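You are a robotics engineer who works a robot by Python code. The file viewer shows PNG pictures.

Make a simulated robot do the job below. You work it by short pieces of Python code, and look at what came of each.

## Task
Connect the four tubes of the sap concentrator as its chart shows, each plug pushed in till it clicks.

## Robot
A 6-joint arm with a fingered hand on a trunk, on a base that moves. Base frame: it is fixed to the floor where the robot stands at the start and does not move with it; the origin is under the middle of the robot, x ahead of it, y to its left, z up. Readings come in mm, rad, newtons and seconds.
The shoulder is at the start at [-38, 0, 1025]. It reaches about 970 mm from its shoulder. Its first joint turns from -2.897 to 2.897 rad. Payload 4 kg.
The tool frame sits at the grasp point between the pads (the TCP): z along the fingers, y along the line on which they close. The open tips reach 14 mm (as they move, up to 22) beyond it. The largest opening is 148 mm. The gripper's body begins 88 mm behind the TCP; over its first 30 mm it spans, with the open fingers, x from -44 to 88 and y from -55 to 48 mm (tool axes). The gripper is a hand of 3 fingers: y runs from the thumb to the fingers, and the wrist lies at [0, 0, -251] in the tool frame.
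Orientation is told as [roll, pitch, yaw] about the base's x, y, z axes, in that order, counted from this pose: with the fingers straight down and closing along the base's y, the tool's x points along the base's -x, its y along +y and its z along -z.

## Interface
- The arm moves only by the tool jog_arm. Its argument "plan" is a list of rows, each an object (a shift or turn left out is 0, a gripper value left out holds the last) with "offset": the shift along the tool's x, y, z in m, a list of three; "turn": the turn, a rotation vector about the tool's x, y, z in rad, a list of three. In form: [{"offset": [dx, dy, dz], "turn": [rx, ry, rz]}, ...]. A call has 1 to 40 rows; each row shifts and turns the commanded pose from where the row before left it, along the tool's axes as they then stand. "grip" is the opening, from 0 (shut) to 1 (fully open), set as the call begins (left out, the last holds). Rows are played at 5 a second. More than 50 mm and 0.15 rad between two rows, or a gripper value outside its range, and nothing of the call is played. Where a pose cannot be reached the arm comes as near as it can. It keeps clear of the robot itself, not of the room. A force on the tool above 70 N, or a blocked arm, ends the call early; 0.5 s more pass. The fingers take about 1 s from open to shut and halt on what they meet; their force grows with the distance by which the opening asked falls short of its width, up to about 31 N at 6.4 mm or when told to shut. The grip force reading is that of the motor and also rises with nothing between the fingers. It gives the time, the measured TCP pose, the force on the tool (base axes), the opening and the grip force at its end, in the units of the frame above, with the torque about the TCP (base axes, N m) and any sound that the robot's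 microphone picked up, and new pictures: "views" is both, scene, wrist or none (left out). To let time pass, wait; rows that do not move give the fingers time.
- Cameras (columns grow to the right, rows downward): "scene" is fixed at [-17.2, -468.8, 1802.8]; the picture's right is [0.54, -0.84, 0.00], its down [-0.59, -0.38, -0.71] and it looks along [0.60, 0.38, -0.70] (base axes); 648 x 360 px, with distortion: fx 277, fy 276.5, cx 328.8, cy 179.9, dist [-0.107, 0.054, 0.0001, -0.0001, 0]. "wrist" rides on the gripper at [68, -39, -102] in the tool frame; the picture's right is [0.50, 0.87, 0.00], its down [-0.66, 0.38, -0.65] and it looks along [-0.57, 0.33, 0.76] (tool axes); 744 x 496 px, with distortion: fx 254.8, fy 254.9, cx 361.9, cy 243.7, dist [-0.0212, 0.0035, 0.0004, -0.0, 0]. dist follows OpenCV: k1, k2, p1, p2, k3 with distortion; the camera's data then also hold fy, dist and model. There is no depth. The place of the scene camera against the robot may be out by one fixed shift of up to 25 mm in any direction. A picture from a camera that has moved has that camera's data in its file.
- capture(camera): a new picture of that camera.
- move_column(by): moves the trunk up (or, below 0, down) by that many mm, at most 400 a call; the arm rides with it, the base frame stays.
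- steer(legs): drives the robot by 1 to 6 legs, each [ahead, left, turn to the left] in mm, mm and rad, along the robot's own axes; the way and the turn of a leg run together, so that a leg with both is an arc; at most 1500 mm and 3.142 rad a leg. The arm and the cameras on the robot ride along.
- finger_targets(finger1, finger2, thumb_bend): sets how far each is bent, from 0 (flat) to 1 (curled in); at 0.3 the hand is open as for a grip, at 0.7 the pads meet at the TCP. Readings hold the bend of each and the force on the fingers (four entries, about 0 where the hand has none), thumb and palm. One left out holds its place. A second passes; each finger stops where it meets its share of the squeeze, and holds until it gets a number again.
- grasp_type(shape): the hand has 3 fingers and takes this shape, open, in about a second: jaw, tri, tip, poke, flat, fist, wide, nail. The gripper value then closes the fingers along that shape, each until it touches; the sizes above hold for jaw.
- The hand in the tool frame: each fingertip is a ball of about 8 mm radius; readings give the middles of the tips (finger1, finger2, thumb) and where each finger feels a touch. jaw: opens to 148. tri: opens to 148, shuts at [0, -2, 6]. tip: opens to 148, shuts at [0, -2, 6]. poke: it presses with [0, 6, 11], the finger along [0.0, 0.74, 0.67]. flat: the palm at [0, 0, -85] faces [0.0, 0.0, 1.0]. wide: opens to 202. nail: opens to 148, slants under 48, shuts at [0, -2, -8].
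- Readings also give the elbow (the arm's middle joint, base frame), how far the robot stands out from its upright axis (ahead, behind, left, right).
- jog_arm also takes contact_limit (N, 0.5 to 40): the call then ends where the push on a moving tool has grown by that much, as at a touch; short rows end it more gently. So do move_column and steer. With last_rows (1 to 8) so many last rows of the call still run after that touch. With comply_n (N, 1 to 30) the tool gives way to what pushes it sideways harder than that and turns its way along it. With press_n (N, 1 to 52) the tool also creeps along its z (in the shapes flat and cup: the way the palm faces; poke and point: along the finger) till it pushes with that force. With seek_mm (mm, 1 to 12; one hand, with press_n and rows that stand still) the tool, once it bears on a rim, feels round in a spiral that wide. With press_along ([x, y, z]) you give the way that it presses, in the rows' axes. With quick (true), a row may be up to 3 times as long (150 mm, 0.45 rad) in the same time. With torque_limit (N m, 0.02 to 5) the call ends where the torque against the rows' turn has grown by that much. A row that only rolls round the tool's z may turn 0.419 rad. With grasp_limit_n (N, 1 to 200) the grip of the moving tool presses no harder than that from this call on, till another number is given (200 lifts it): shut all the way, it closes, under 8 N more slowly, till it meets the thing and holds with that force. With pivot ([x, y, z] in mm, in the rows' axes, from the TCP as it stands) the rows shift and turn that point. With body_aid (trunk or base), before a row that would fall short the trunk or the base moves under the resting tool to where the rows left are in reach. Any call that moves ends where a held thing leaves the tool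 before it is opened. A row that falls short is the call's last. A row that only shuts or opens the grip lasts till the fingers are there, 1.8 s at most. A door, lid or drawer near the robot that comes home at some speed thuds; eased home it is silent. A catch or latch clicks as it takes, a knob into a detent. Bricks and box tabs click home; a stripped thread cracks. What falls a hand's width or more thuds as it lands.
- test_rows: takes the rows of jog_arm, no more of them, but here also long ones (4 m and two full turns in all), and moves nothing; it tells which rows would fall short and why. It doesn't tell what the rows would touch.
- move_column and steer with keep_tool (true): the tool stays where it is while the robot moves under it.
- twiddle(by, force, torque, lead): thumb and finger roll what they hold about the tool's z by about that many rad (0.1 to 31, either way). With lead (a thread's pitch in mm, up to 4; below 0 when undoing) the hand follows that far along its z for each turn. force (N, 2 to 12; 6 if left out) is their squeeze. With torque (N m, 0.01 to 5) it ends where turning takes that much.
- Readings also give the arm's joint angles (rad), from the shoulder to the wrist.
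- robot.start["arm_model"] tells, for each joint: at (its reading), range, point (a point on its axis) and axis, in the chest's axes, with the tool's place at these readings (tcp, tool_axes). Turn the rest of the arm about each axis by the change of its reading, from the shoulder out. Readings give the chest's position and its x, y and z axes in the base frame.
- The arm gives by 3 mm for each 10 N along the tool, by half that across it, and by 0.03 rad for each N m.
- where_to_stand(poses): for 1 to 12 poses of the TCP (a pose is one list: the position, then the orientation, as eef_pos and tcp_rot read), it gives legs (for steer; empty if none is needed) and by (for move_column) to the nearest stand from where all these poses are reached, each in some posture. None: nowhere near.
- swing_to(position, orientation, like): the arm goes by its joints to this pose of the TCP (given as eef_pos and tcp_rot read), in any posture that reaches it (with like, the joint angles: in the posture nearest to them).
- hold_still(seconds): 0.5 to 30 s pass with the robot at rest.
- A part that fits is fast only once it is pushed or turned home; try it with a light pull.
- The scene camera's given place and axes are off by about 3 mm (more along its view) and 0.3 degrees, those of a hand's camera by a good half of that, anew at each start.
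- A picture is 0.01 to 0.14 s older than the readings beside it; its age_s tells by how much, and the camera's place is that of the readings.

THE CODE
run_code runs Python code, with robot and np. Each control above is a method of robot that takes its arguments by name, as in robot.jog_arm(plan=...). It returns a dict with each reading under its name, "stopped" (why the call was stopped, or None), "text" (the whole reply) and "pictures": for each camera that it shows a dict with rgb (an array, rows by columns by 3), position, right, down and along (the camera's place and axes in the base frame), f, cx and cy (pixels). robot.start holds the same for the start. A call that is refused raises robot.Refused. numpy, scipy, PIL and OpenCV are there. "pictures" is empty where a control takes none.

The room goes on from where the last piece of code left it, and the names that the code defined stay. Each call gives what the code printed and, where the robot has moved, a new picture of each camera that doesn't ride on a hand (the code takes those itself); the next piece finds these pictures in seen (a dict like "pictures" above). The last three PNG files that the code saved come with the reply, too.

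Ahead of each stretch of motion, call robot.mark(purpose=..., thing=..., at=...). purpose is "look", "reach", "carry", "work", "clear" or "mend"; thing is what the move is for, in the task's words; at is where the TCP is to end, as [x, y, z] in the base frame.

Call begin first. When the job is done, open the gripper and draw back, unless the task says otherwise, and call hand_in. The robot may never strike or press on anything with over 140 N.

Request:
begin()

```text
The code runs in /workdir/runs/start0.
clock: 0.0
eef_pos: [328.6, 106.6, 1269.5]
tcp_rot: [0.0, -0.002, 0.0]
wrist_force: [0.0, -0.7, 0.0]
moment: [0.0, 0.0, -0.04]
finger_gap: 147.8
grip_force: 0.0
shape: jaw
bend: [0.3, 0.3, 0.3]
finger forces: [0.0, 0.1, 0.1, 0.0, 0.1, 0.1]
fingertips: [[71.1, 41.4, 5.3], [-71.1, 41.5, 6.7], [0.8, -82.5, 6.4]]
joint angles: [-0.379, -0.127, 0.0, 1.264, -0.072, 1.829, -1.216]
elbow: [23.6, -2.8, 1395.8]
trunk travel left (down, up): [-175.0, 142.0]
robot x, y, heading: [1.3, 0.8, -0.0]
stands out: [411.0, 313.0, 362.0, 260.0]
chest position: [-68.4, -1.4, 1031.4]
chest axes: [[0.9823, 0.0, -0.1875], [0.0, 1.0, 0.0], [0.1875, 0.0, 0.9823]]
at 0 s; pictures: scene
```

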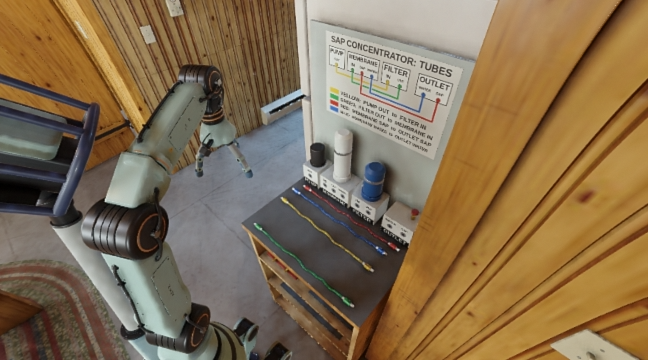

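```python
import numpy as np, cv2, json
from PIL import Image
print(robot.start.keys())
for k,v in robot.start.items():
    if k!='pictures': print(k, v)
s=robot.capture(camera='scene'); w=robot.capture(camera='wrist')
for p in (s,w):
    for k,v in p['pictures'].items():
        print(k,{a:b for a,b in v.items() if a!='rgb'})
S=s['pictures']['scene']; W=w['pictures']['wrist']
Image.fromarray(S['rgb']).crop((230,10,480,340)).resize((1000,1320),Image.LANCZOS).save('s.png')
Image.fromarray(W['rgb']).resize((1488,992),Image.LANCZOS).save('w.png')
```

```text
dict_keys(['stopped', 'text', 'clock', 'eef_pos', 'tcp_rot', 'wrist_force', 'moment', 'finger_gap', 'grip_force', 'shape', 'bend', 'finger forces', 'fingertips', 'joint angles', 'elbow', 'trunk travel left (down, up)', 'robot x, y, heading', 'stands out', 'chest position', 'chest axes', 'pictures', 'arm_model'])
stopped None
text clock: 0.0
eef_pos: [328.6, 106.6, 1269.5]
tcp_rot: [0.0, -0.002, 0.0]
wrist_force: [0.0, -0.7, 0.0]
moment: [0.0, 0.0, -0.04]
finger_gap: 147.8
grip_force: 0.0
shape: jaw
bend: [0.3, 0.3, 0.3]
finger forces: [0.0, 0.1, 0.1, 0.0, 0.1, 0.1]
fingertips: [[71.1, 41.4, 5.3], [-71.1, 41.5, 6.7], [0.8, -82.5, 6.4]]
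joint angles: [-0.379, -0.127, 0.0, 1.264, -0.072, 1.829, -1.216]
elbow: [23.6, -2.8, 1395.8]
trunk travel left (down, up): [-175.0, 142.0]
robot x, y, heading: [1.3, 0.8, -0.0]
stands out: [411.0, 313.0, 362.0, 260.0]
chest position: [-68.4, -1.4, 1031.4]
chest axes: [[0.9823, 0.0, -0.1875], [0.0, 1.0, 0.0], [0.1875, 0.0, 0.9823]]
clock 0.0
eef_pos [328.6, 106.6, 1269.5]
tcp_rot [0.0, -0.002, 0.0]
wrist_force [0.0, -0.7, 0.0]
moment [0.0, 0.0, -0.04]
finger_gap 147.8
grip_force 0.0
shape jaw
bend [0.3, 0.3, 0.3]
finger forces [0.0, 0.1, 0.1, 0.0, 0.1, 0.1]
fingertips [[71.1, 41.4, 5.3], [-71.1, 41.5, 6.7], [0.8, -82.5, 6.4]]
joint angles [-0.379, -0.127, 0.0, 1.264, -0.072, 1.829, -1.216]
elbow [23.6, -2.8, 1395.8]
trunk travel left (down, up) [-175.0, 142.0]
robot x, y, heading [1.3, 0.8, -0.0]
stands out [411.0, 313.0, 362.0, 260.0]
chest position [-68.4, -1.4, 1031.4]
chest axes [[0.9823, 0.0, -0.1875], [0.0, 1.0, 0.0], [0.1875, 0.0, 0.9823]]
arm_model {'at': [-0.37821, -0.12723, 0.0, 1.26414, -0.07173, 1.82841, -1.21684], 'range': [[-2.86234, 2.86234], [-1.46608, 2.05949], [0.0, 0.0], [0.03491, 2.56563], [-2.86234, 2.86234], [-2.00713, 2.00713], [-3.00197, 3.00197]], 'point': [[30.0, 0.0, -167.5], [30.0, 0.0, 0.0], [16.8, -5.3, 111.4], [20.9, -3.6, 376.2], [99.3, 27.5, 457.2], [297.5, 106.3, 556.0], [310.6, 106.3, 487.2]], 'axis': [[0.0, 0.0, -1.0], [-0.3692, 0.9293, 0.0], [0.0, 0.0, 0.0], [-0.3692, 0.9293, 0.0], [0.8432, 0.335, 0.4203], [-0.3403, 0.9381, -0.065], [0.1876, 0.0, -0.9823]], 'slides': [False, False, False, False, False, False, False], 'tcp': [344.5, 106.3, 309.7], 'tool_axes': [[-0.9823, 0.0002, -0.1876], [0.0002, 1.0, 0.0], [0.1876, 0.0, -0.9823]]}
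scene {'position': array([ -17.2, -468.8, 1802.8]), 'right': array([ 0.5357, -0.8444,  0.    ]), 'down': array([-0.5933, -0.3764, -0.7115]), 'along': array([ 0.6008,  0.3812, -0.7026]), 'f': 277.0, 'cx': 328.8, 'cy': 179.9, 'fy': 276.5, 'dist': array([-1.07e-01,  5.40e-02,  1.00e-04, -1.00e-04,  0.00e+00]), 'model': 'radial', 'age_s': 0.098}
wrist {'position': array([ 260.7,   66.8, 1372.4]), 'right': array([-0.5009,  0.8655,  0.0021]), 'down': array([0.6561, 0.3781, 0.6532]), 'along': array([ 0.5645,  0.3286, -0.7572]), 'f': 254.8, 'cx': 361.9, 'cy': 243.7, 'fy': 254.9, 'dist': array([-0.0212,  0.0035,  0.0004, -0.    ,  0.    ]), 'model': 'radial', 'age_s': 0.043}
at 0 s; pictures: s.png, w.png
```

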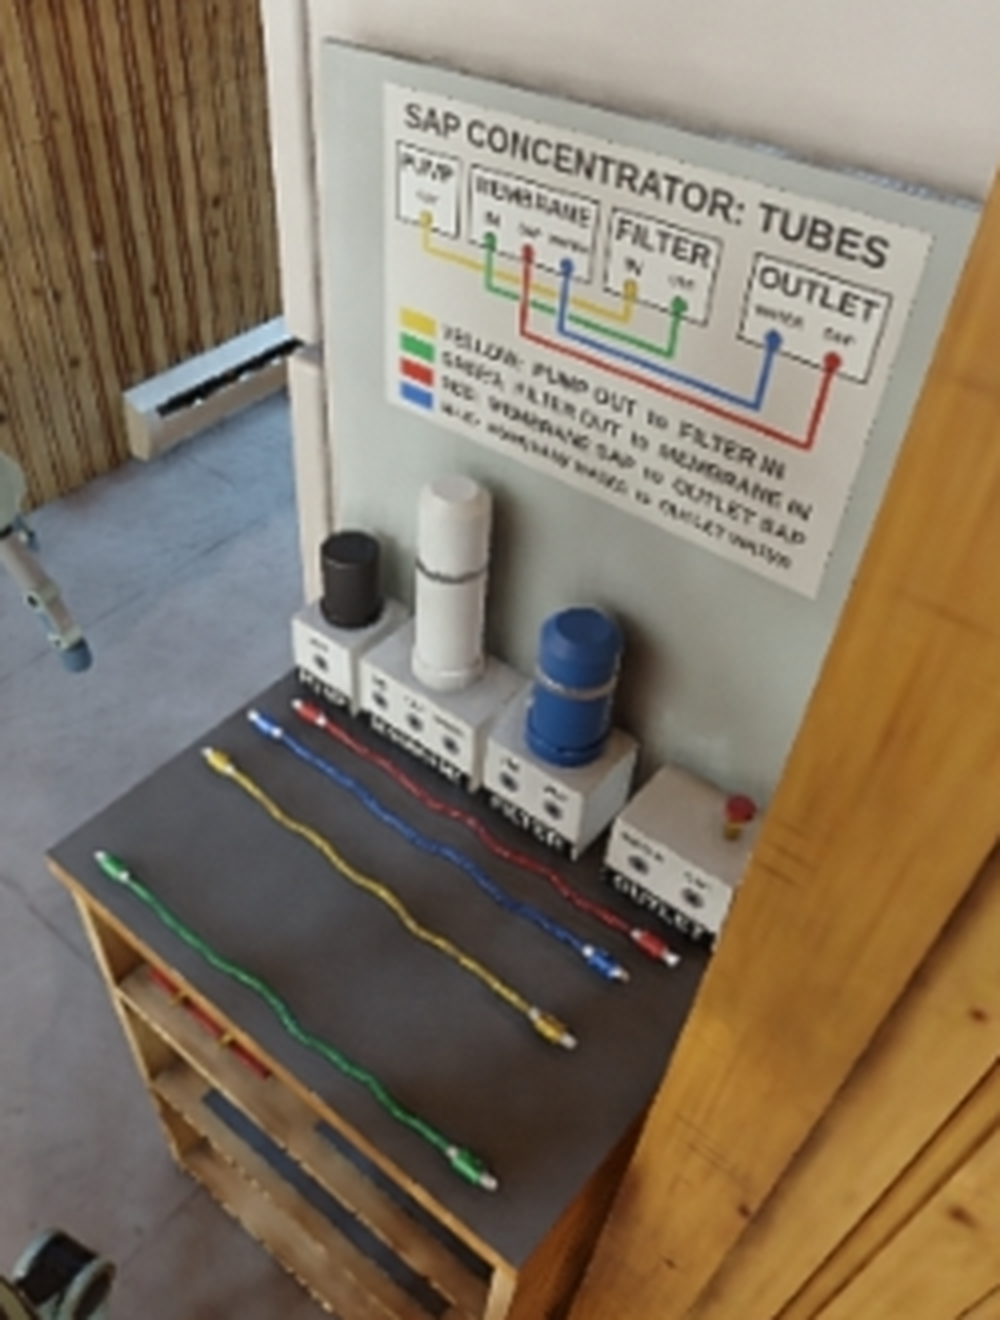

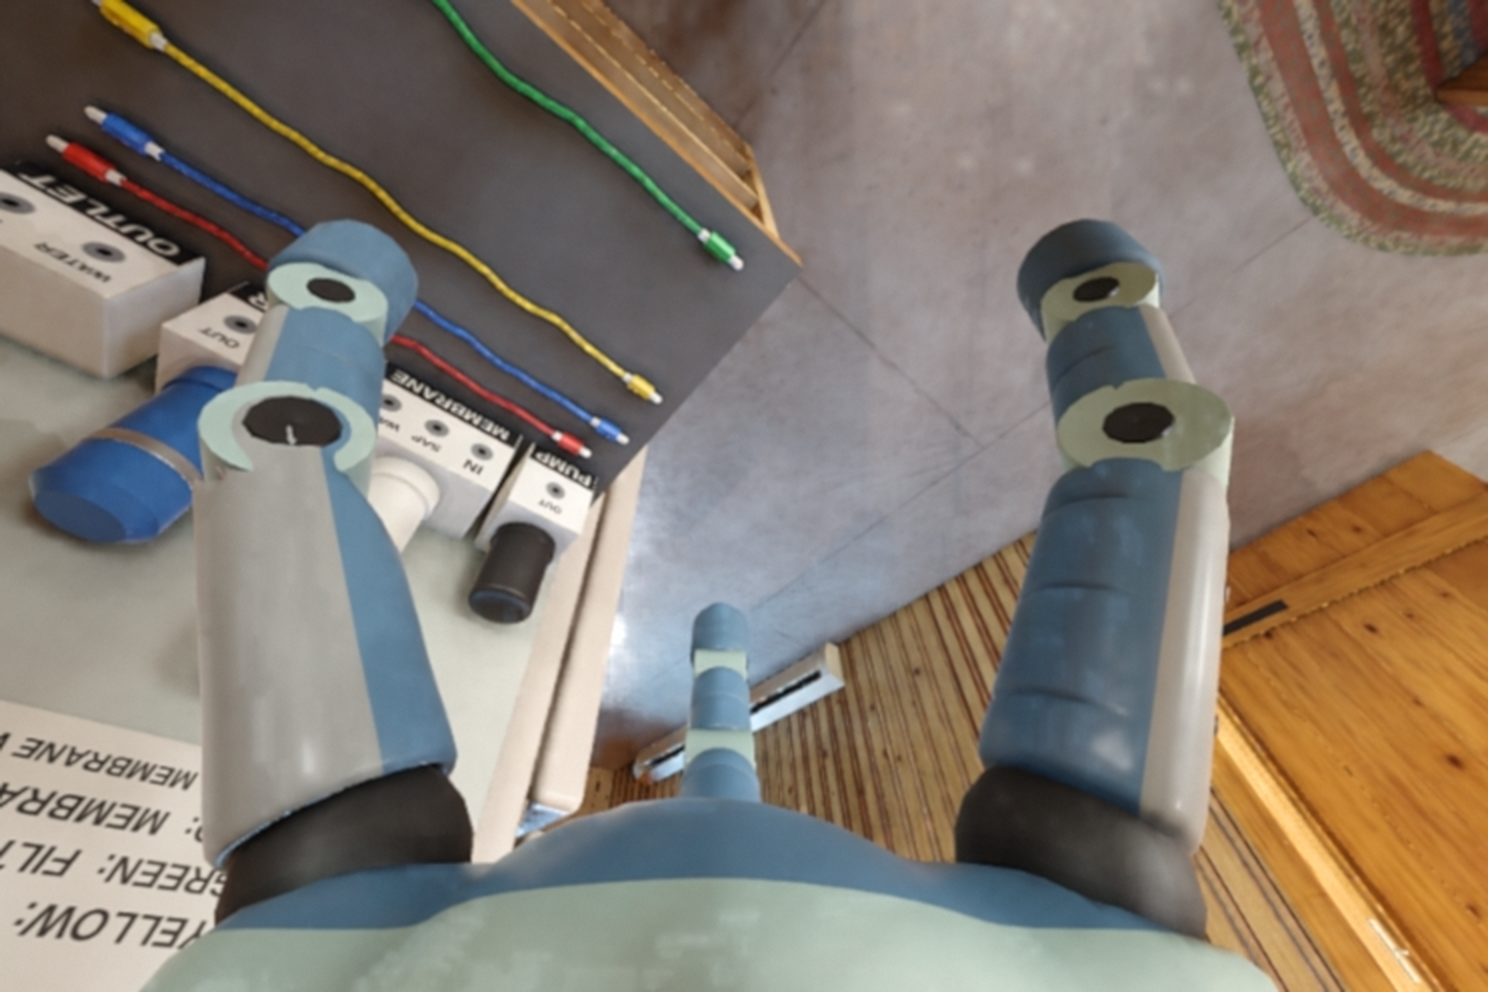

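```python
from PIL import ImageDraw
from scipy.spatial.transform import Rotation as Rot
def K(p): return np.array([[p['f'],0,p['cx']],[0,p['fy'],p['cy']],[0,0,1.]])
def Rc(p): return np.array([p['right'],p['down'],p['along']],float)
def ray(p,u,v):
    q=cv2.undistortPointsIter(np.array([[[u,v]]],float),K(p),np.array(p['dist'],float),None,None,(cv2.TERM_CRITERIA_COUNT|cv2.TERM_CRITERIA_EPS,100,1e-9))[0,0]
    d=Rc(p).T@np.array([q[0],q[1],1.]); return np.array(p['position'],float), d/np.linalg.norm(d)
def proj(p,X):
    X=np.atleast_2d(np.array(X,float)); c=(X-np.array(p['position']))@Rc(p).T
    uv,_=cv2.projectPoints(c,np.zeros(3),np.zeros(3),K(p),np.array(p['dist'],float)); return uv[:,0]
def tri(obs):
    A=np.zeros((3,3));b=np.zeros(3);rs=[]
    for p,u,v in obs:
        o,d=ray(p,u,v);M=np.eye(3)-np.outer(d,d);A+=M;b+=M@o;rs.append((o,M))
    X=np.linalg.solve(A,b); return X,[round(float(np.linalg.norm(M@(X-o))),1) for o,M in rs]
def onplane(p,u,v,z=None,n=None,d0=None):
    o,d=ray(p,u,v)
    if z is not None: n=np.array([0,0,1.]);d0=z
    return o+d*(d0-n@o)/(n@d)
def zoom(p,box,k,name,step=10,pts=None):
    x0,y0,x1,y1=[int(b) for b in box]
    im=Image.fromarray(p['rgb']).crop((x0,y0,x1,y1)).resize(((x1-x0)*k,(y1-y0)*k),Image.BICUBIC)
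    d=ImageDraw.Draw(im)
    for x in range((x0//step+1)*step,x1,step):
        X=(x-x0+.5)*k; d.line([(X,0),(X,8)],fill=(255,255,0)); d.text((X+2,8),str(x),fill=(255,255,0))
    for y in range((y0//step+1)*step,y1,step):
        Y=(y-y0+.5)*k; d.line([(0,Y),(8,Y)],fill=(255,255,0)); d.text((10,Y-4),str(y),fill=(255,255,0))
    if pts is not None:
        for u,v in pts:
            X=(u-x0+.5)*k;Y=(v-y0+.5)*k; d.line([(X-5,Y),(X+5,Y)],fill=(255,0,255)); d.line([(X,Y-5),(X,Y+5)],fill=(255,0,255))
    im.save(name)
np.set_printoptions(precision=1,suppress=True,linewidth=160)
S0,W0=S,W
zoom(S,(235,130,435,330),6,'a.png')
zoom(W,(0,0,220,190),6,'b.png')
zoom(W,(180,90,420,320),5,'c.png')
```

```text
at 0 s; pictures: a.png, b.png, c.png
```

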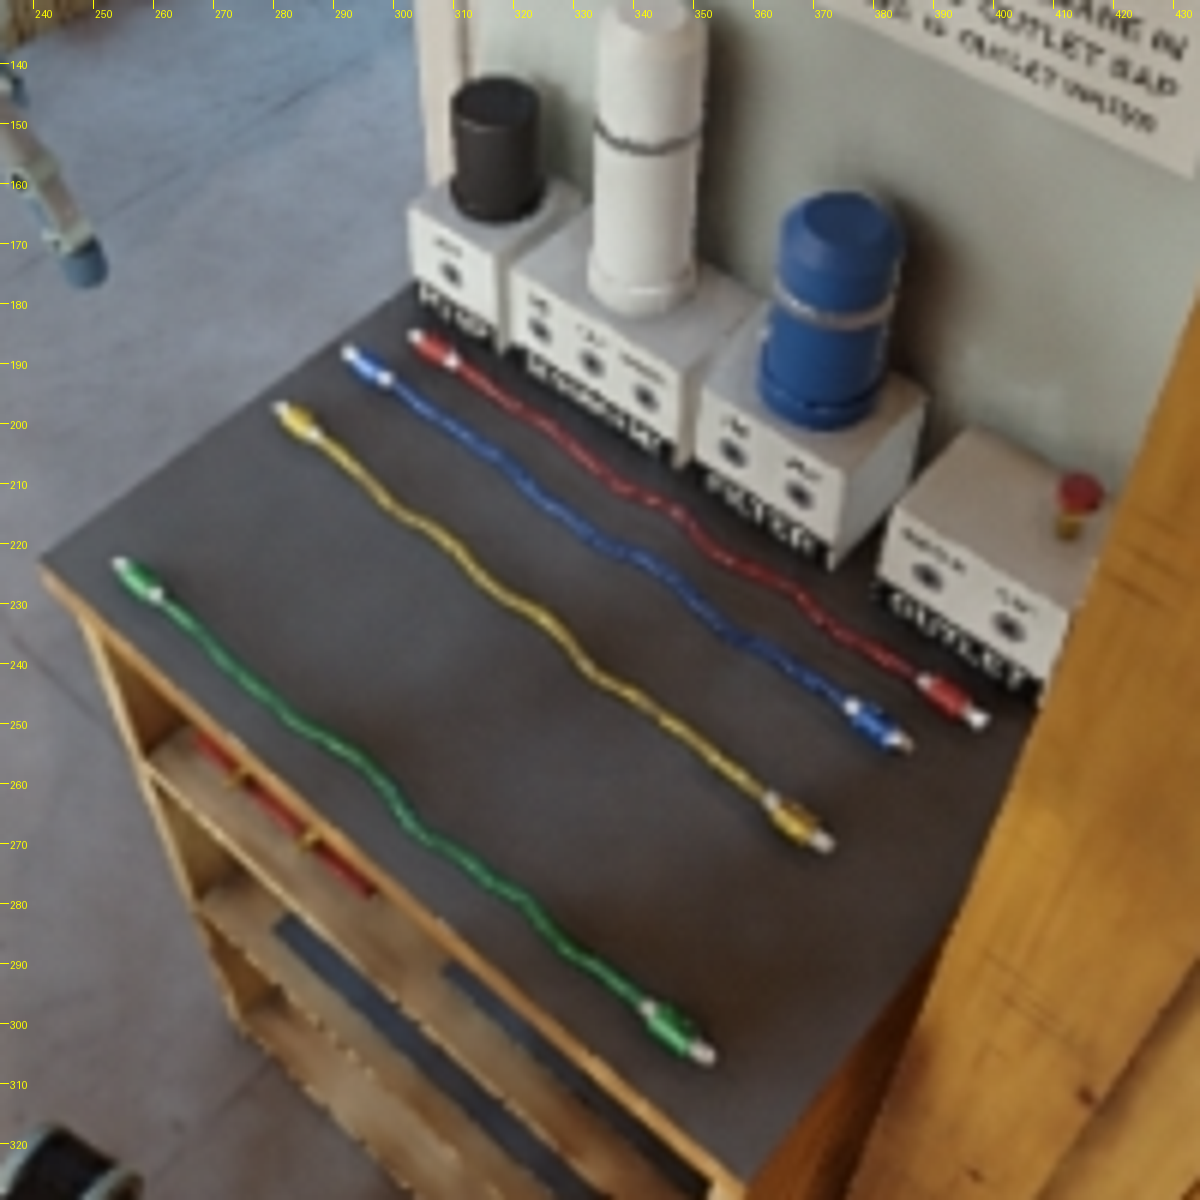

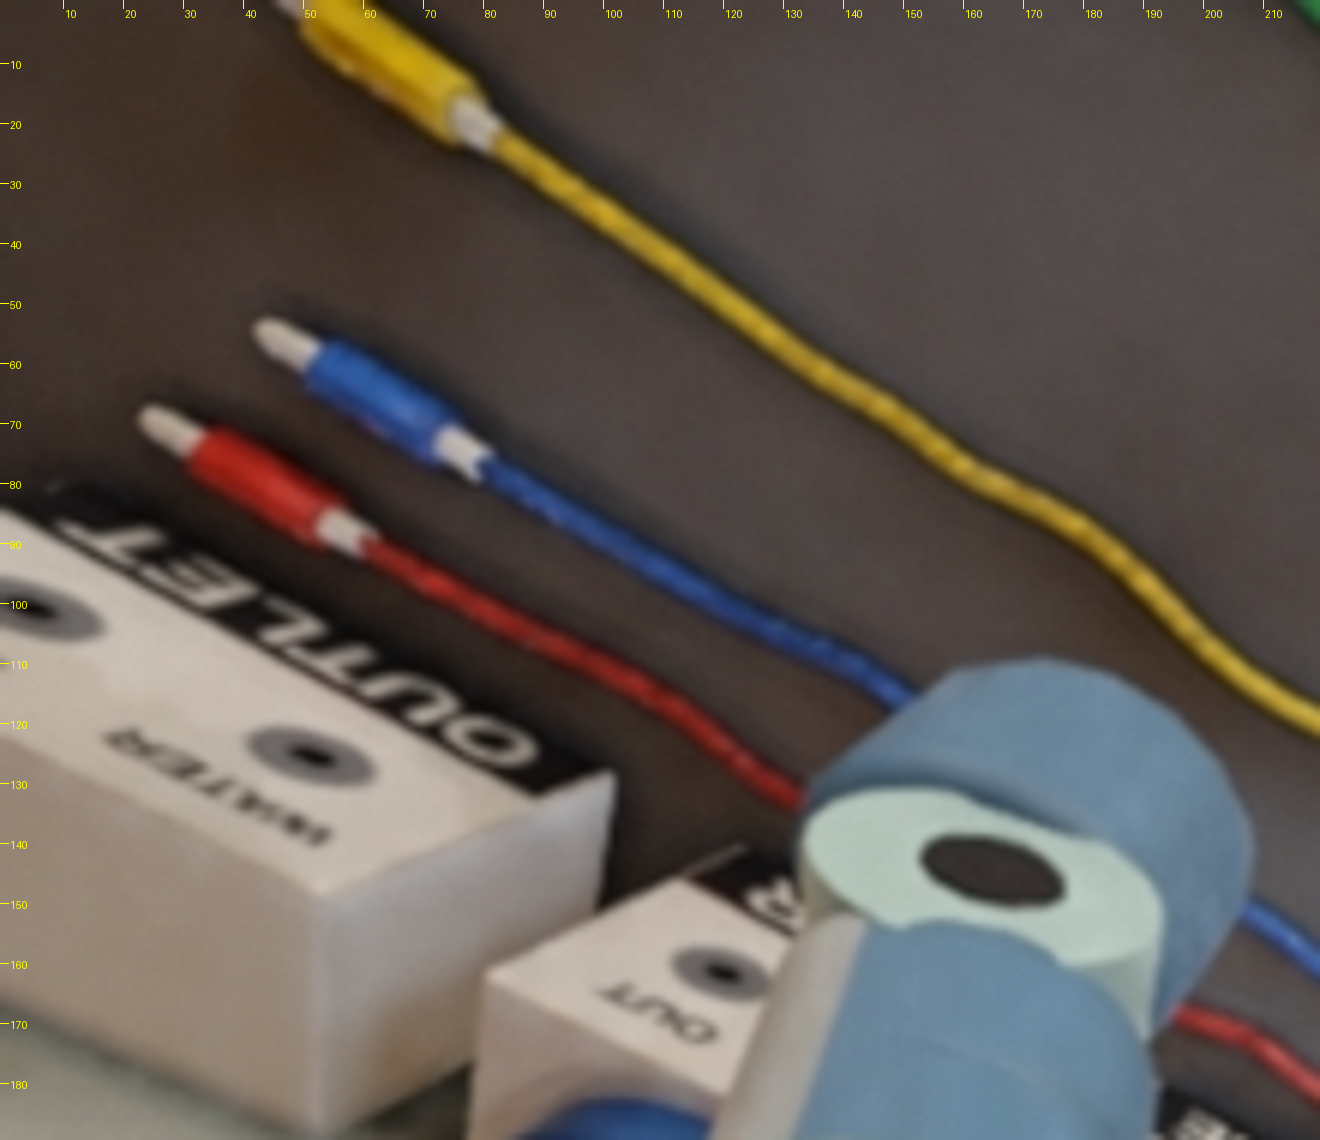

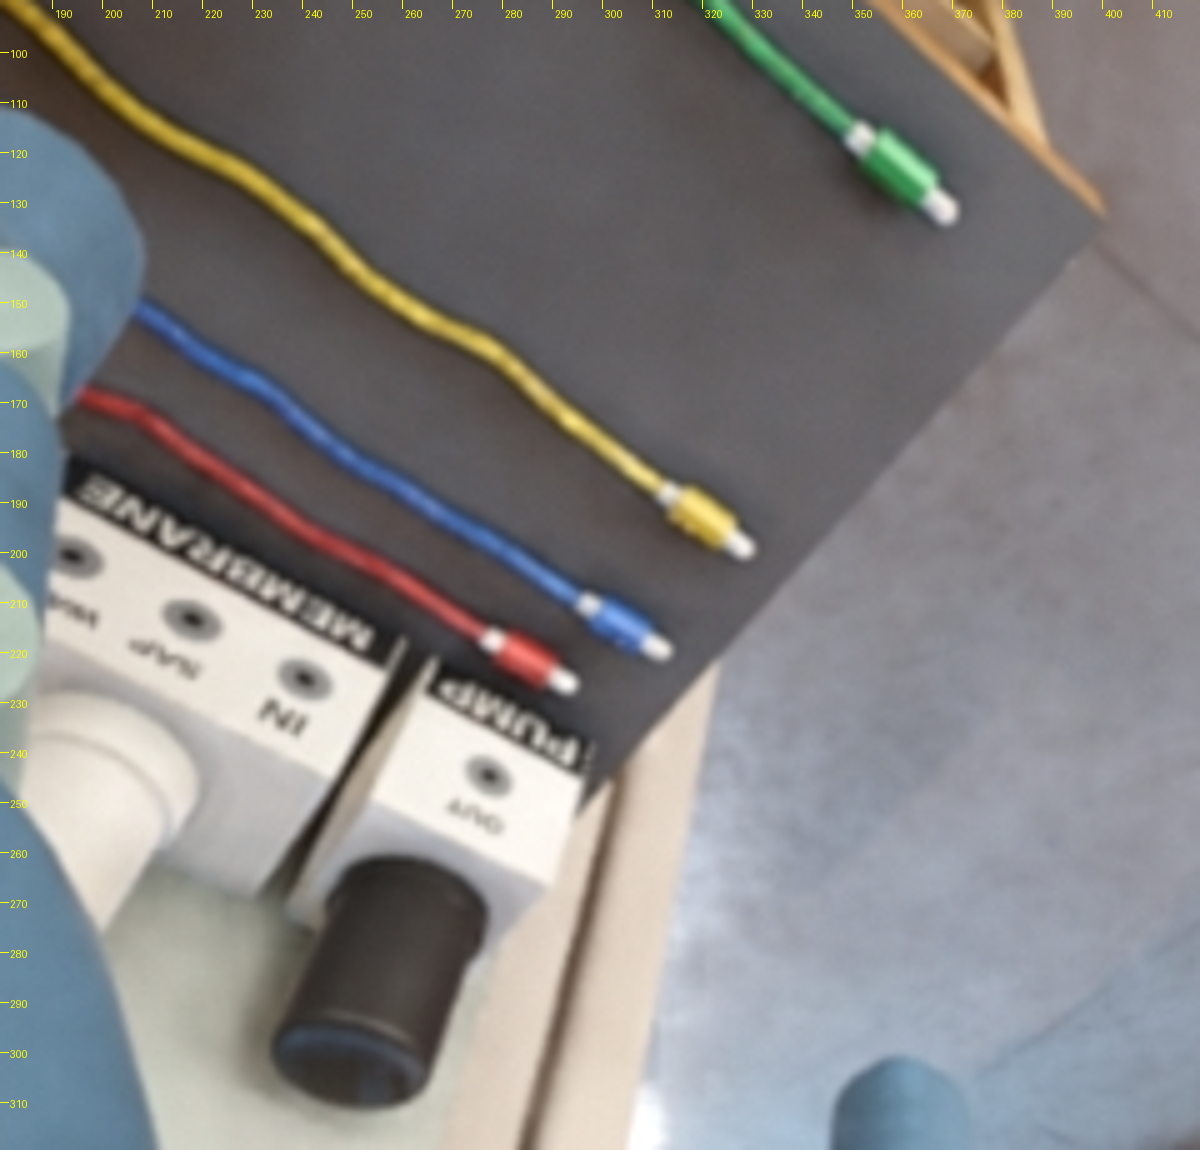

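```python
def za(x,y): return (235+x/6-.5,130+y/6-.5)
def zb(x,y): return (x/6-.5,y/6-.5)
def zc(x,y): return (180+x/5-.5,90+y/5-.5)
M={'gL_tip':(za(120,564),zc(943,210)),'gL_col':(za(155,595),zc(860,139)),
'yL_tip':(za(281,408),zc(741,545)),'yL_col':(za(315,433),zc(668,494)),
'bL_tip':(za(349,353),zc(658,648)),'bL_col':(za(384,378),zc(589,604)),
'rL_tip':(za(415,336),zc(565,682)),'rL_col':(za(451,360),zc(492,641)),
'yR_col':(za(771,801),zb(475,124)),
'bR_tip':(za(903,742),zb(280,338)),'bR_col':(za(852,707),zb(462,451)),
'rR_tip':(za(979,719),zb(165,428)),'rR_col':(za(925,682),zb(345,531)),
'pump':(za(451,273),zc(489,776)),'m_in':(za(540,329),zc(305,678)),'m_sap':(za(591,362),zc(191,619)),'m_wat':(za(645,396),zc(74,556)),
'f_out':(za(799,494),zb(722,973)),'o_wat':(za(928,577),zb(311,756)),'o_sap':(za(1009,627),zb(30,609)),
'corner':(za(40,562),zc(1104,215)),'o_tl':(za(893,510),zb(320,897))}
P0={}
for k,(a,b) in M.items():
    X,r=tri([(S0,*a),(W0,*b)]);P0[k]=X;print(k,X,r)
```

```text
gL_tip [386.  150.9 884.7] [3.2, 3.2]
gL_col [379.8 112.8 884.9] [3.1, 3.1]
yL_tip [556.4 148.5 881.6] [5.3, 5.3]
yL_col [548.4 110.1 884.1] [5.9, 5.9]
bL_tip [627.2 138.8 882.1] [6.0, 6.0]
bL_col [621.6 101.7 880.3] [6.2, 6.2]
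rL_tip [670.8 108.2 879.2] [6.2, 6.2]
rL_col [664.3  69.6 880. ] [6.1, 6.1]
yR_col [ 467.6 -305.7  875.8] [6.2, 6.2]
bR_tip [ 547.5 -357.8  875.4] [6.9, 6.9]
bR_col [ 554.9 -319.   874. ] [6.5, 6.5]
rR_tip [ 590.5 -392.4  872.6] [6.7, 6.7]
rR_col [ 596.2 -351.6  874. ] [7.1, 7.1]
pump [702.4  93.  927.6] [7.0, 7.0]
m_in [689.1   4.2 926.3] [7.3, 7.3]
m_sap [680.2 -45.2 927.4] [7.1, 7.1]
m_wat [674.1 -93.8 925.1] [7.2, 7.2]
f_out [ 652.6 -226.2  925.6] [7.1, 7.1]
o_wat [ 636.7 -327.7  924.6] [6.8, 6.8]
o_sap [ 627.9 -387.2  924.4] [7.1, 7.1]
corner [359.5 204.5 877.8] [3.8, 3.8]
o_tl [ 643.4 -294.1  967.4] [4.8, 4.8]
at 0 s; pictures: none, as the robot has not moved
```

```python
from scipy.spatial.transform import Slerp
R0=np.diag([-1.,1,-1])
def Rof(r): return Rot.from_euler('xyz',r['tcp_rot']).as_matrix()@R0
def rpy(R): return Rot.from_matrix(R@R0).as_euler('xyz')
Ft=np.array([-np.sqrt(3)/2,.5,0]);Lt=np.array([.5,np.sqrt(3)/2,0]);Ut=np.array([0,0,-1.])
G=np.stack([Ft,Lt,Ut],1)   # grasp axes in the tool frame
def Rg(psi,th,roll=0):
    return Rot.from_euler('ZXY',[psi,roll,-th],degrees=True).as_matrix()@G.T
last=dict(robot.start)
def cur(): return np.array(last['eef_pos'],float),Rof(last)
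def rows_from(poses,p,R):
    rows=[]
    for q,Q in poses:
        rows.append({'offset':(R.T@(q-p)/1000).tolist(),'turn':Rot.from_matrix(R.T@Q).as_rotvec().tolist()}); p,R=q,Q
    return rows
def path(wps,p,R,v=40,w=0.125,blend=0.35,ease=True):
    # dense polyline through waypoints with rounded corners, sampled with eased speed
    P=[p]+[np.array(a,float) for a,_ in wps]; Rs=Rot.from_matrix([R]+[b for _,b in wps])
    seg=[max(np.linalg.norm(P[i+1]-P[i])/v,(Rs[i].inv()*Rs[i+1]).magnitude()/w,1e-4) for i in range(len(wps))]
    T=np.r_[0,np.cumsum(seg)]; sl=Slerp(T,Rs); P=np.array(P)
    def lin(t): return np.array([np.interp(t,T,P[:,k]) for k in range(3)])
    def pos(t):
        for i in range(1,len(T)-1):
            h=blend*min(seg[i-1],seg[i])
            if abs(t-T[i])<h:
                s=(t-T[i]+h)/(2*h); return (1-s)**2*lin(T[i]-h)+2*s*(1-s)*P[i]+s*s*lin(T[i]+h)
        return lin(t)
    n=int(np.ceil(T[-1]+(1.3 if ease and T[-1]>1 else 0)))
    wt=np.ones(n)
    if ease and n>=3: wt[0]=wt[-1]=.45
    if ease and n>=5: wt[1]=wt[-2]=.9
    ts=np.minimum(np.cumsum(wt)/wt.sum()*T[-1],T[-1])
    return [(pos(t),sl(t).as_matrix()) for t in ts]
LOG=[]
def show(r):
    print({k:r[k] for k in r if k in('stopped','clock','eef_pos','tcp_rot','wrist_force','moment','bend','finger forces','fingertips','joint angles') or 'sound' in k or 'touch' in k})
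def upd(r,pr=True):
    global last
    last=r; LOG.append({k:v for k,v in r.items() if k!='pictures'})
    if pr: print(r['text'])
    return r
def go(wps,v=40,w=0.125,pr=True,blend=.35,**kw):
    p,R=cur(); return upd(robot.jog_arm(plan=rows_from(path(wps,p,R,v,w,blend),p,R),**kw),pr)
def test(wps):
    p,R=cur(); print(robot.test_rows(plan=rows_from([(np.array(a,float),b) for a,b in wps],p,R))['text'])
PICS=[]
def snap():
    r=robot.capture(camera='wrist'); p=r['pictures']['wrist']; p['tcp'],p['R']=cur(); p['tips']=np.array(last['fingertips']); PICS.append(p); return p
W0['tcp'],W0['R']=cur(); W0['tips']=np.array(last['fingertips']); PICS.append(W0)
def full(p,name='w.png',k=2): Image.fromarray(p['rgb']).resize((744*k,496*k),Image.BICUBIC).save(name)
print(rpy(Rg(30,0)))
test([([430,-70,1130],Rg(-15,15)),([510,-220,1030],Rg(-65,22)),([550,-338,890],Rg(-99,28))])
test([([550,-338,890],Rg(-99,28)),([600,-325,930],Rg(-9,28)),([590,-372,890],Rg(-99,25)),([610,-385,930],Rg(-9,28)),([668,90,890],Rg(81,28)),([680,96,930],Rg(-9,28)),([383,130,890],Rg(81,28)),([310,-320,890],Rg(-99,28))])
for uv in [(497,0),(365,359),(430,180)]:
    o,d=ray(S0,*uv);print(d*100,np.degrees(np.arctan2(d[1],d[0])))
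Image.fromarray(S0['rgb']).resize((648*2,720),Image.BICUBIC).save('s.png')
```

```text
[ 0.  0. -0.]
every row is in reach
fingertips at the last pose, as now bent (base frame): [[625.0, -317.0, 866.0], [538.0, -413.0, 924.0], [484.0, -294.0, 866.0]]
would fall short: row 8 (row 8: joint 6 at its end (1 is at the shoulder); short by 457.0 mm and 3.142 rad; another posture of the arm reaches the last pose; with body_aid the robot looks for a place from which the rows are in reach)
fingertips at the last pose, as now bent (base frame): [[385.0, -299.0, 866.0], [298.0, -395.0, 924.0], [244.0, -276.0, 866.0]]
[ 98.5   7.2 -15.6] 4.165000706198618
[ 22.6   1.1 -97.4] 2.691962310430852
[ 74.9   6.4 -65.9] 4.882916965323591
at 0 s; pictures: scene, s.png
```

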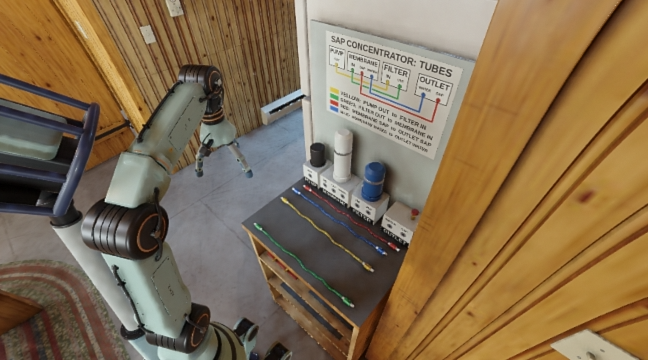

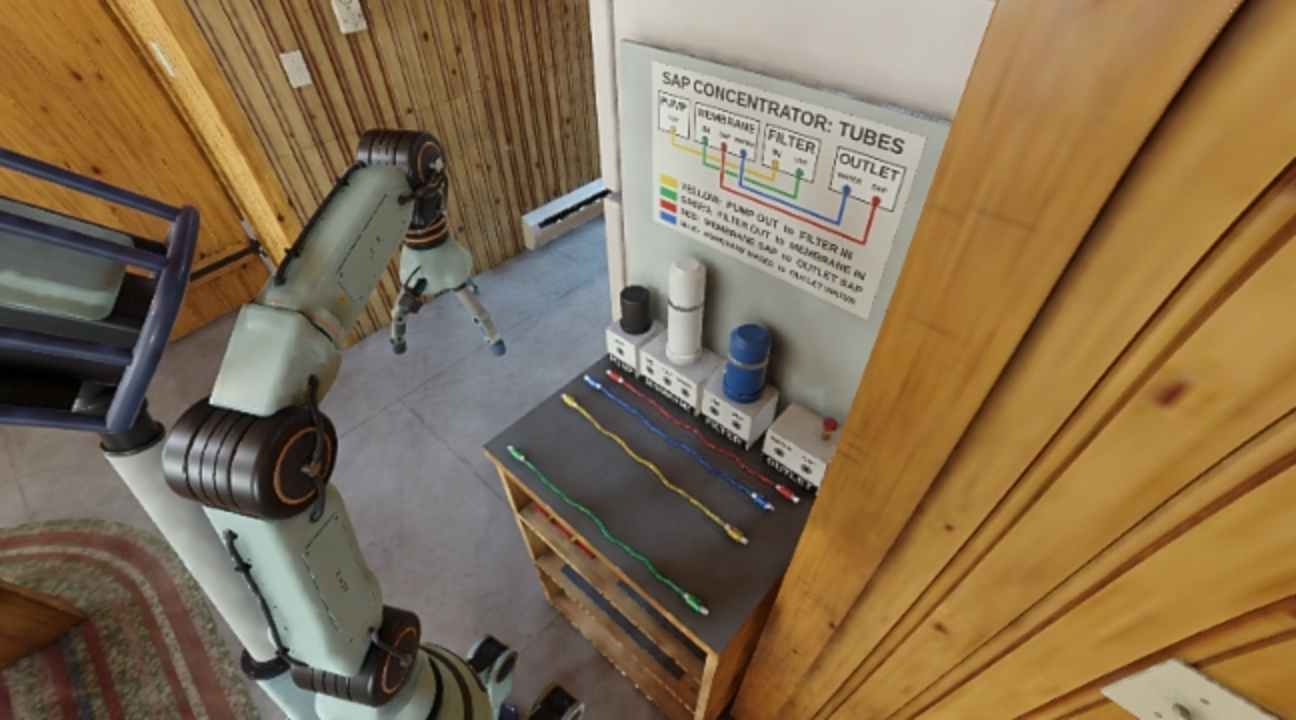

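```python
robot.mark(purpose='reach',thing='blue tube, right plug',at=[550,-338,890])
go([([440,-95,1110],Rg(-22,16))],v=45)
p1=snap(); full(p1)
```

```text
clock: 2.2
eef_pos: [438.5, -94.4, 1110.6]
tcp_rot: [0.136, -0.24, -0.927]
wrist_force: [-0.5, 0.3, 0.1]
moment: [-0.01, 0.01, -0.01]
finger_gap: 147.8
grip_force: 0.0
shape: jaw
bend: [0.3, 0.3, 0.3]
finger forces: [0.1, 0.1, 0.1, 0.0, 0.0, 0.0]
fingertips: [[71.1, 41.4, 5.3], [-71.1, 41.5, 6.7], [0.8, -82.5, 6.4]]
joint angles: [0.195, -0.087, 0.0, 1.703, -0.023, 1.072, -0.84]
elbow: [36.7, -1.1, 1393.8]
joints allow a turn about the tool's z of: [3.84, -2.094]
trunk travel left (down, up): [-175.0, 142.0]
robot x, y, heading: [1.3, 0.8, -0.0]
stands out: [526.0, 313.0, 361.0, 260.0]
chest position: [-68.1, -1.5, 1031.4]
chest axes: [[0.9822, 0.0, -0.1877], [0.0, 1.0, 0.0001], [0.1877, 0.0, 0.9822]]
at 2 s; pictures: scene, w.png
```

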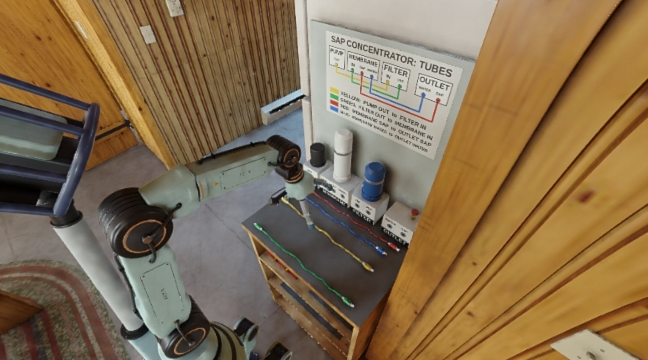

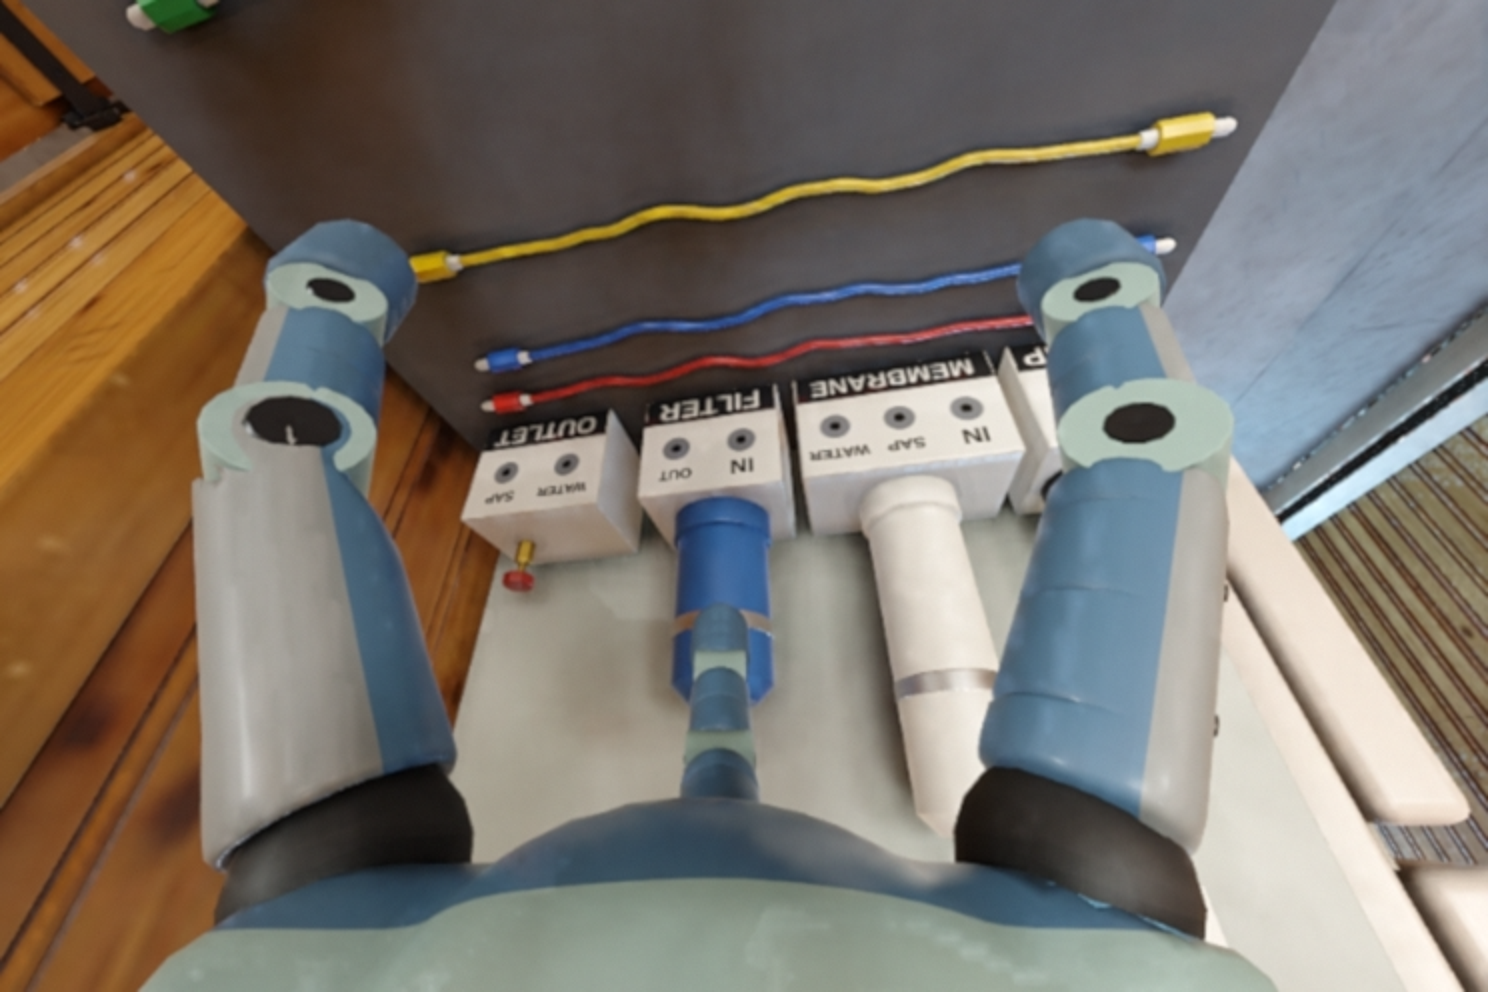

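```python
def hole(p,u,v,r=4):
    g=p['rgb'].astype(float).mean(2); k=8
    for it in range(3):
        patch=cv2.getRectSubPix(g.astype(np.float32),(2*r+1,2*r+1),(u,v))
        big=cv2.resize(patch,None,fx=k,fy=k,interpolation=cv2.INTER_CUBIC)
        lo=big.min(); yy,xx=np.mgrid[:big.shape[0],:big.shape[1]]
        mid=np.percentile(big,35)
        wgt=np.clip((lo+mid)/2+.1*(mid-lo)-big,0,None)
        u+=((wgt*xx).sum()/wgt.sum()+.5)/k-.5-r; v+=((wgt*yy).sum()/wgt.sum()+.5)/k-.5-r
    return float(u),float(v)
h1={k:hole(p1,u/2,v/2) for k,(u,v) in dict(m_in=(966,408),m_sap=(899,417),m_wat=(834,426),f_in=(740,440),f_out=(676,449),o_wat=(566,464),o_sap=(506,472)).items()}
h0={k:hole(W0,*M[k][1],r=3) for k in ['pump','m_in','m_sap','m_wat','f_out','o_wat','o_sap']}
for k in h1:
    if k in h0: print(k,*tri([(W0,*h0[k]),(p1,*h1[k])]))
zoom(p1,(200,110,420,300),6,'a.png',pts=list(h1.values()))
zoom(p1,(550,40,630,135),12,'b.png')
```

```text
m_in [681.9   4.7 921.3] [2.2, 2.2]
m_sap [675.  -44.5 920.2] [2.0, 2.0]
m_wat [668.8 -94.2 918.4] [2.1, 2.1]
f_out [ 658.3 -233.6  907.1] [1.5, 1.5]
o_wat [ 649.4 -346.5  898.3] [0.1, 0.1]
o_sap [ 639.4 -410.6  897.6] [0.8, 0.8]
at 2 s; pictures: a.png, b.png
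```

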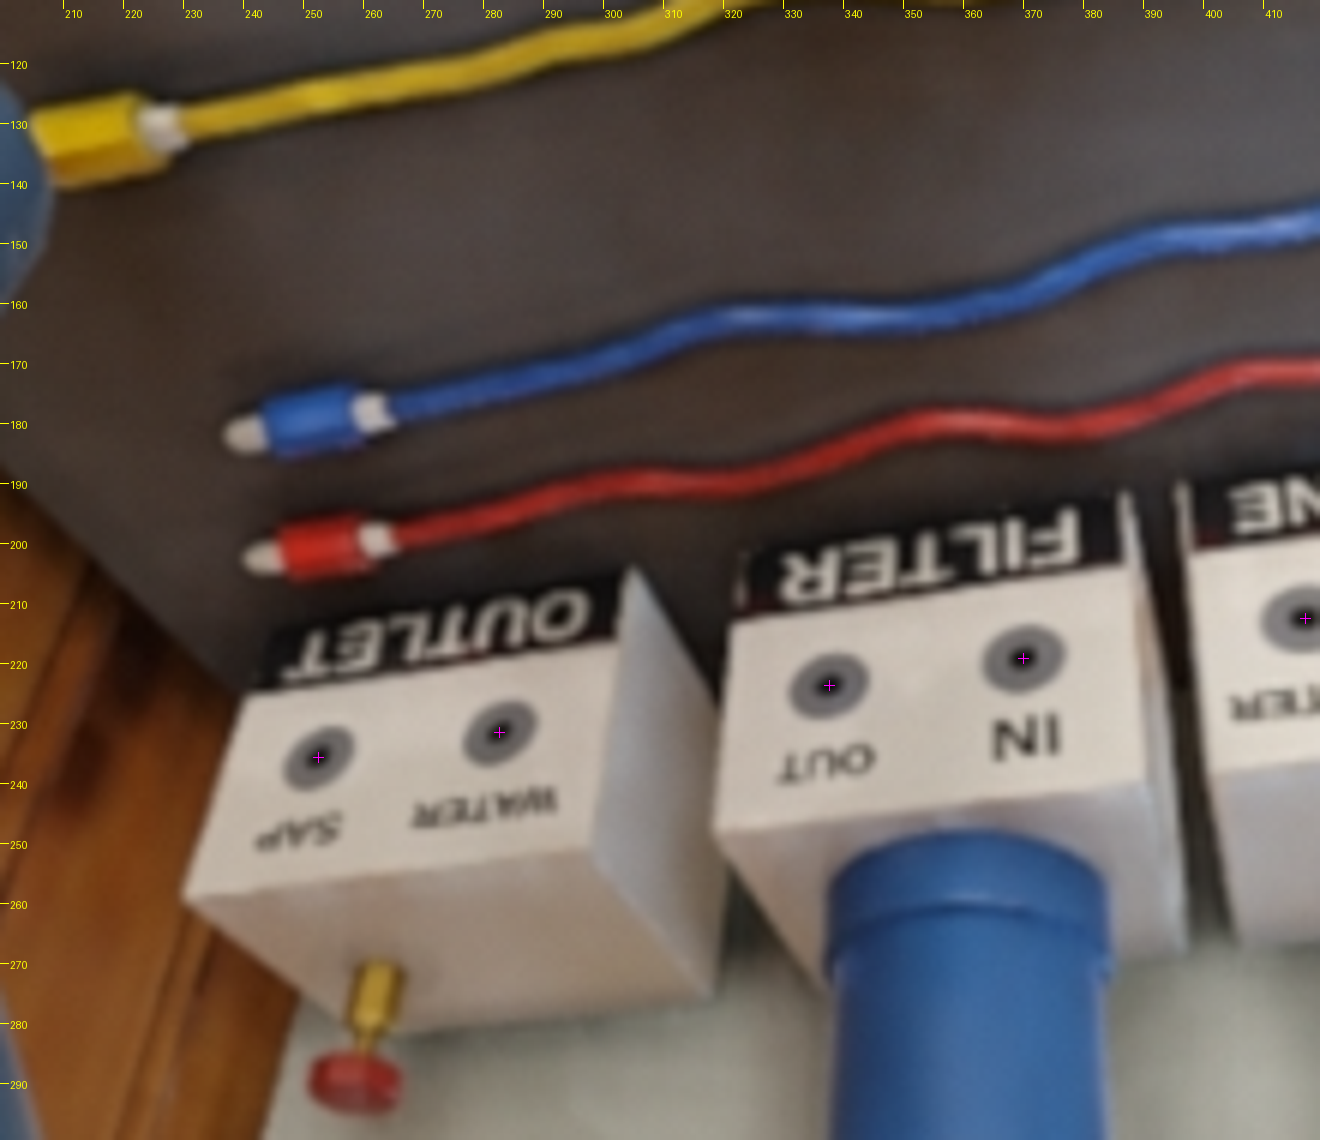

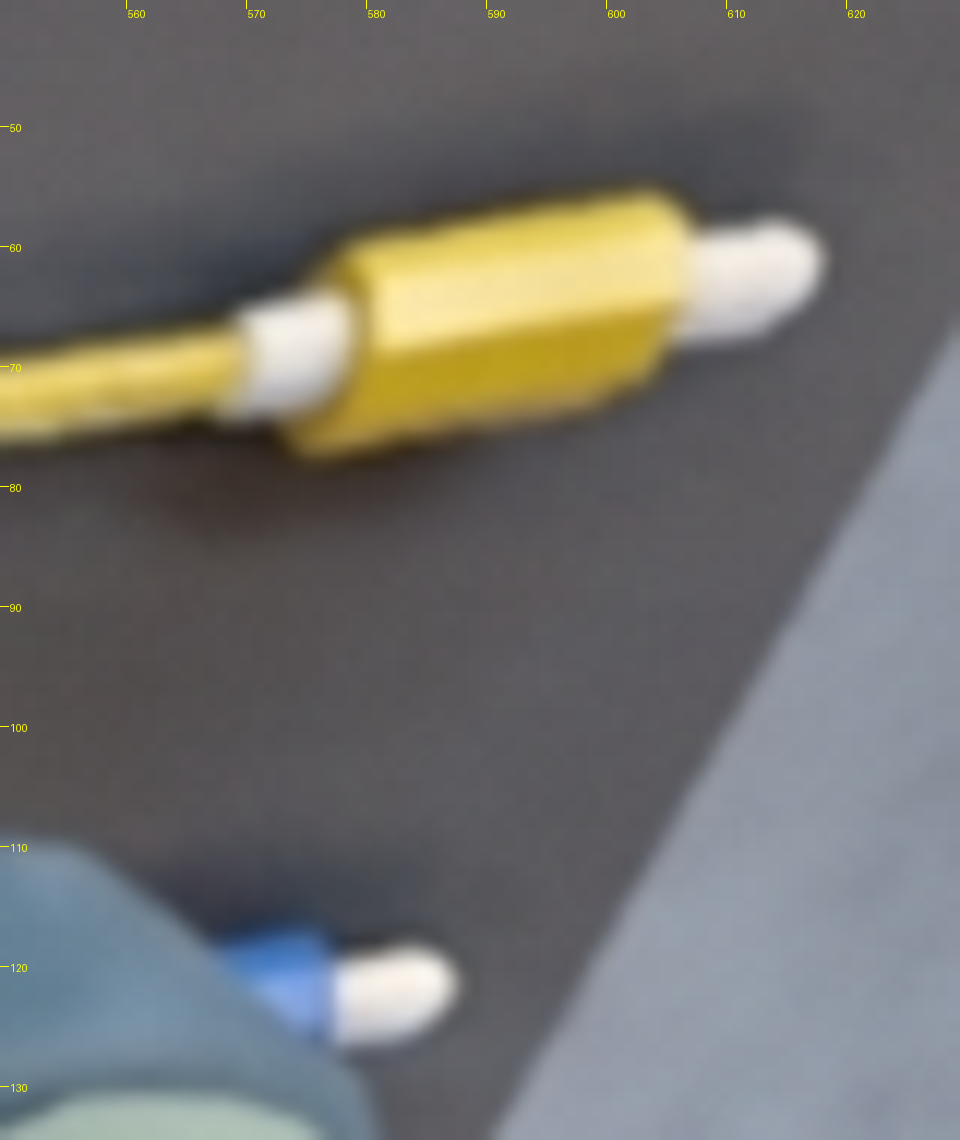

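```python
def t2b(p,X): return p['tcp']+np.atleast_2d(X)@p['R'].T
def circ(c,r,n,N=24):
    n=np.array(n,float);n/=np.linalg.norm(n);a=np.cross(n,[.3,.5,.8]);a/=np.linalg.norm(a);b=np.cross(n,a);t=np.linspace(0,2*np.pi,N,endpoint=False)
    return c+r*(np.outer(np.cos(t),a)+np.outer(np.sin(t),b))
pts=[]
for t in t2b(p1,p1['tips']): pts+=list(proj(p1,circ(t,8,t-p1['position'])))+list(proj(p1,t))
zoom(p1,(80,90,420,440),4,'a.png',step=20,pts=pts)
print(p1['R'].T@(p1['position']-p1['tcp']), (Rc(p1)@p1['R']).round(4).tolist())
print(W0['R'].T@(W0['position']-W0['tcp']), (Rc(W0)@W0['R']).round(4).tolist())
for nm,(u,v) in dict(dip=(331/2,290/2),pip=(292/2,421/2)).items():
    o,d=ray(p1,u,v); o=p1['R'].T@(o-p1['tcp']); d=p1['R'].T@d
    for x in (8,10,12): print(nm,o+d*(x-o[0])/d[0])
```

```text
[  68.9  -40.6 -101.9] [[0.4995, 0.8663, -0.0013], [-0.6565, 0.3775, -0.653], [-0.5652, 0.3271, 0.7573]]
[  67.7  -39.8 -103. ] [[0.5009, 0.8655, -0.0031], [-0.6574, 0.3781, -0.6519], [-0.563, 0.3286, 0.7583]]
dip [  8.  -84.1 -13.3]
dip [ 10.  -82.7 -16.2]
dip [ 12.  -81.3 -19.1]
pip [  8.  -72.  -45.2]
pip [ 10.  -70.9 -47. ]
pip [ 12.  -69.9 -48.9]
at 2 s; pictures: a.png
```

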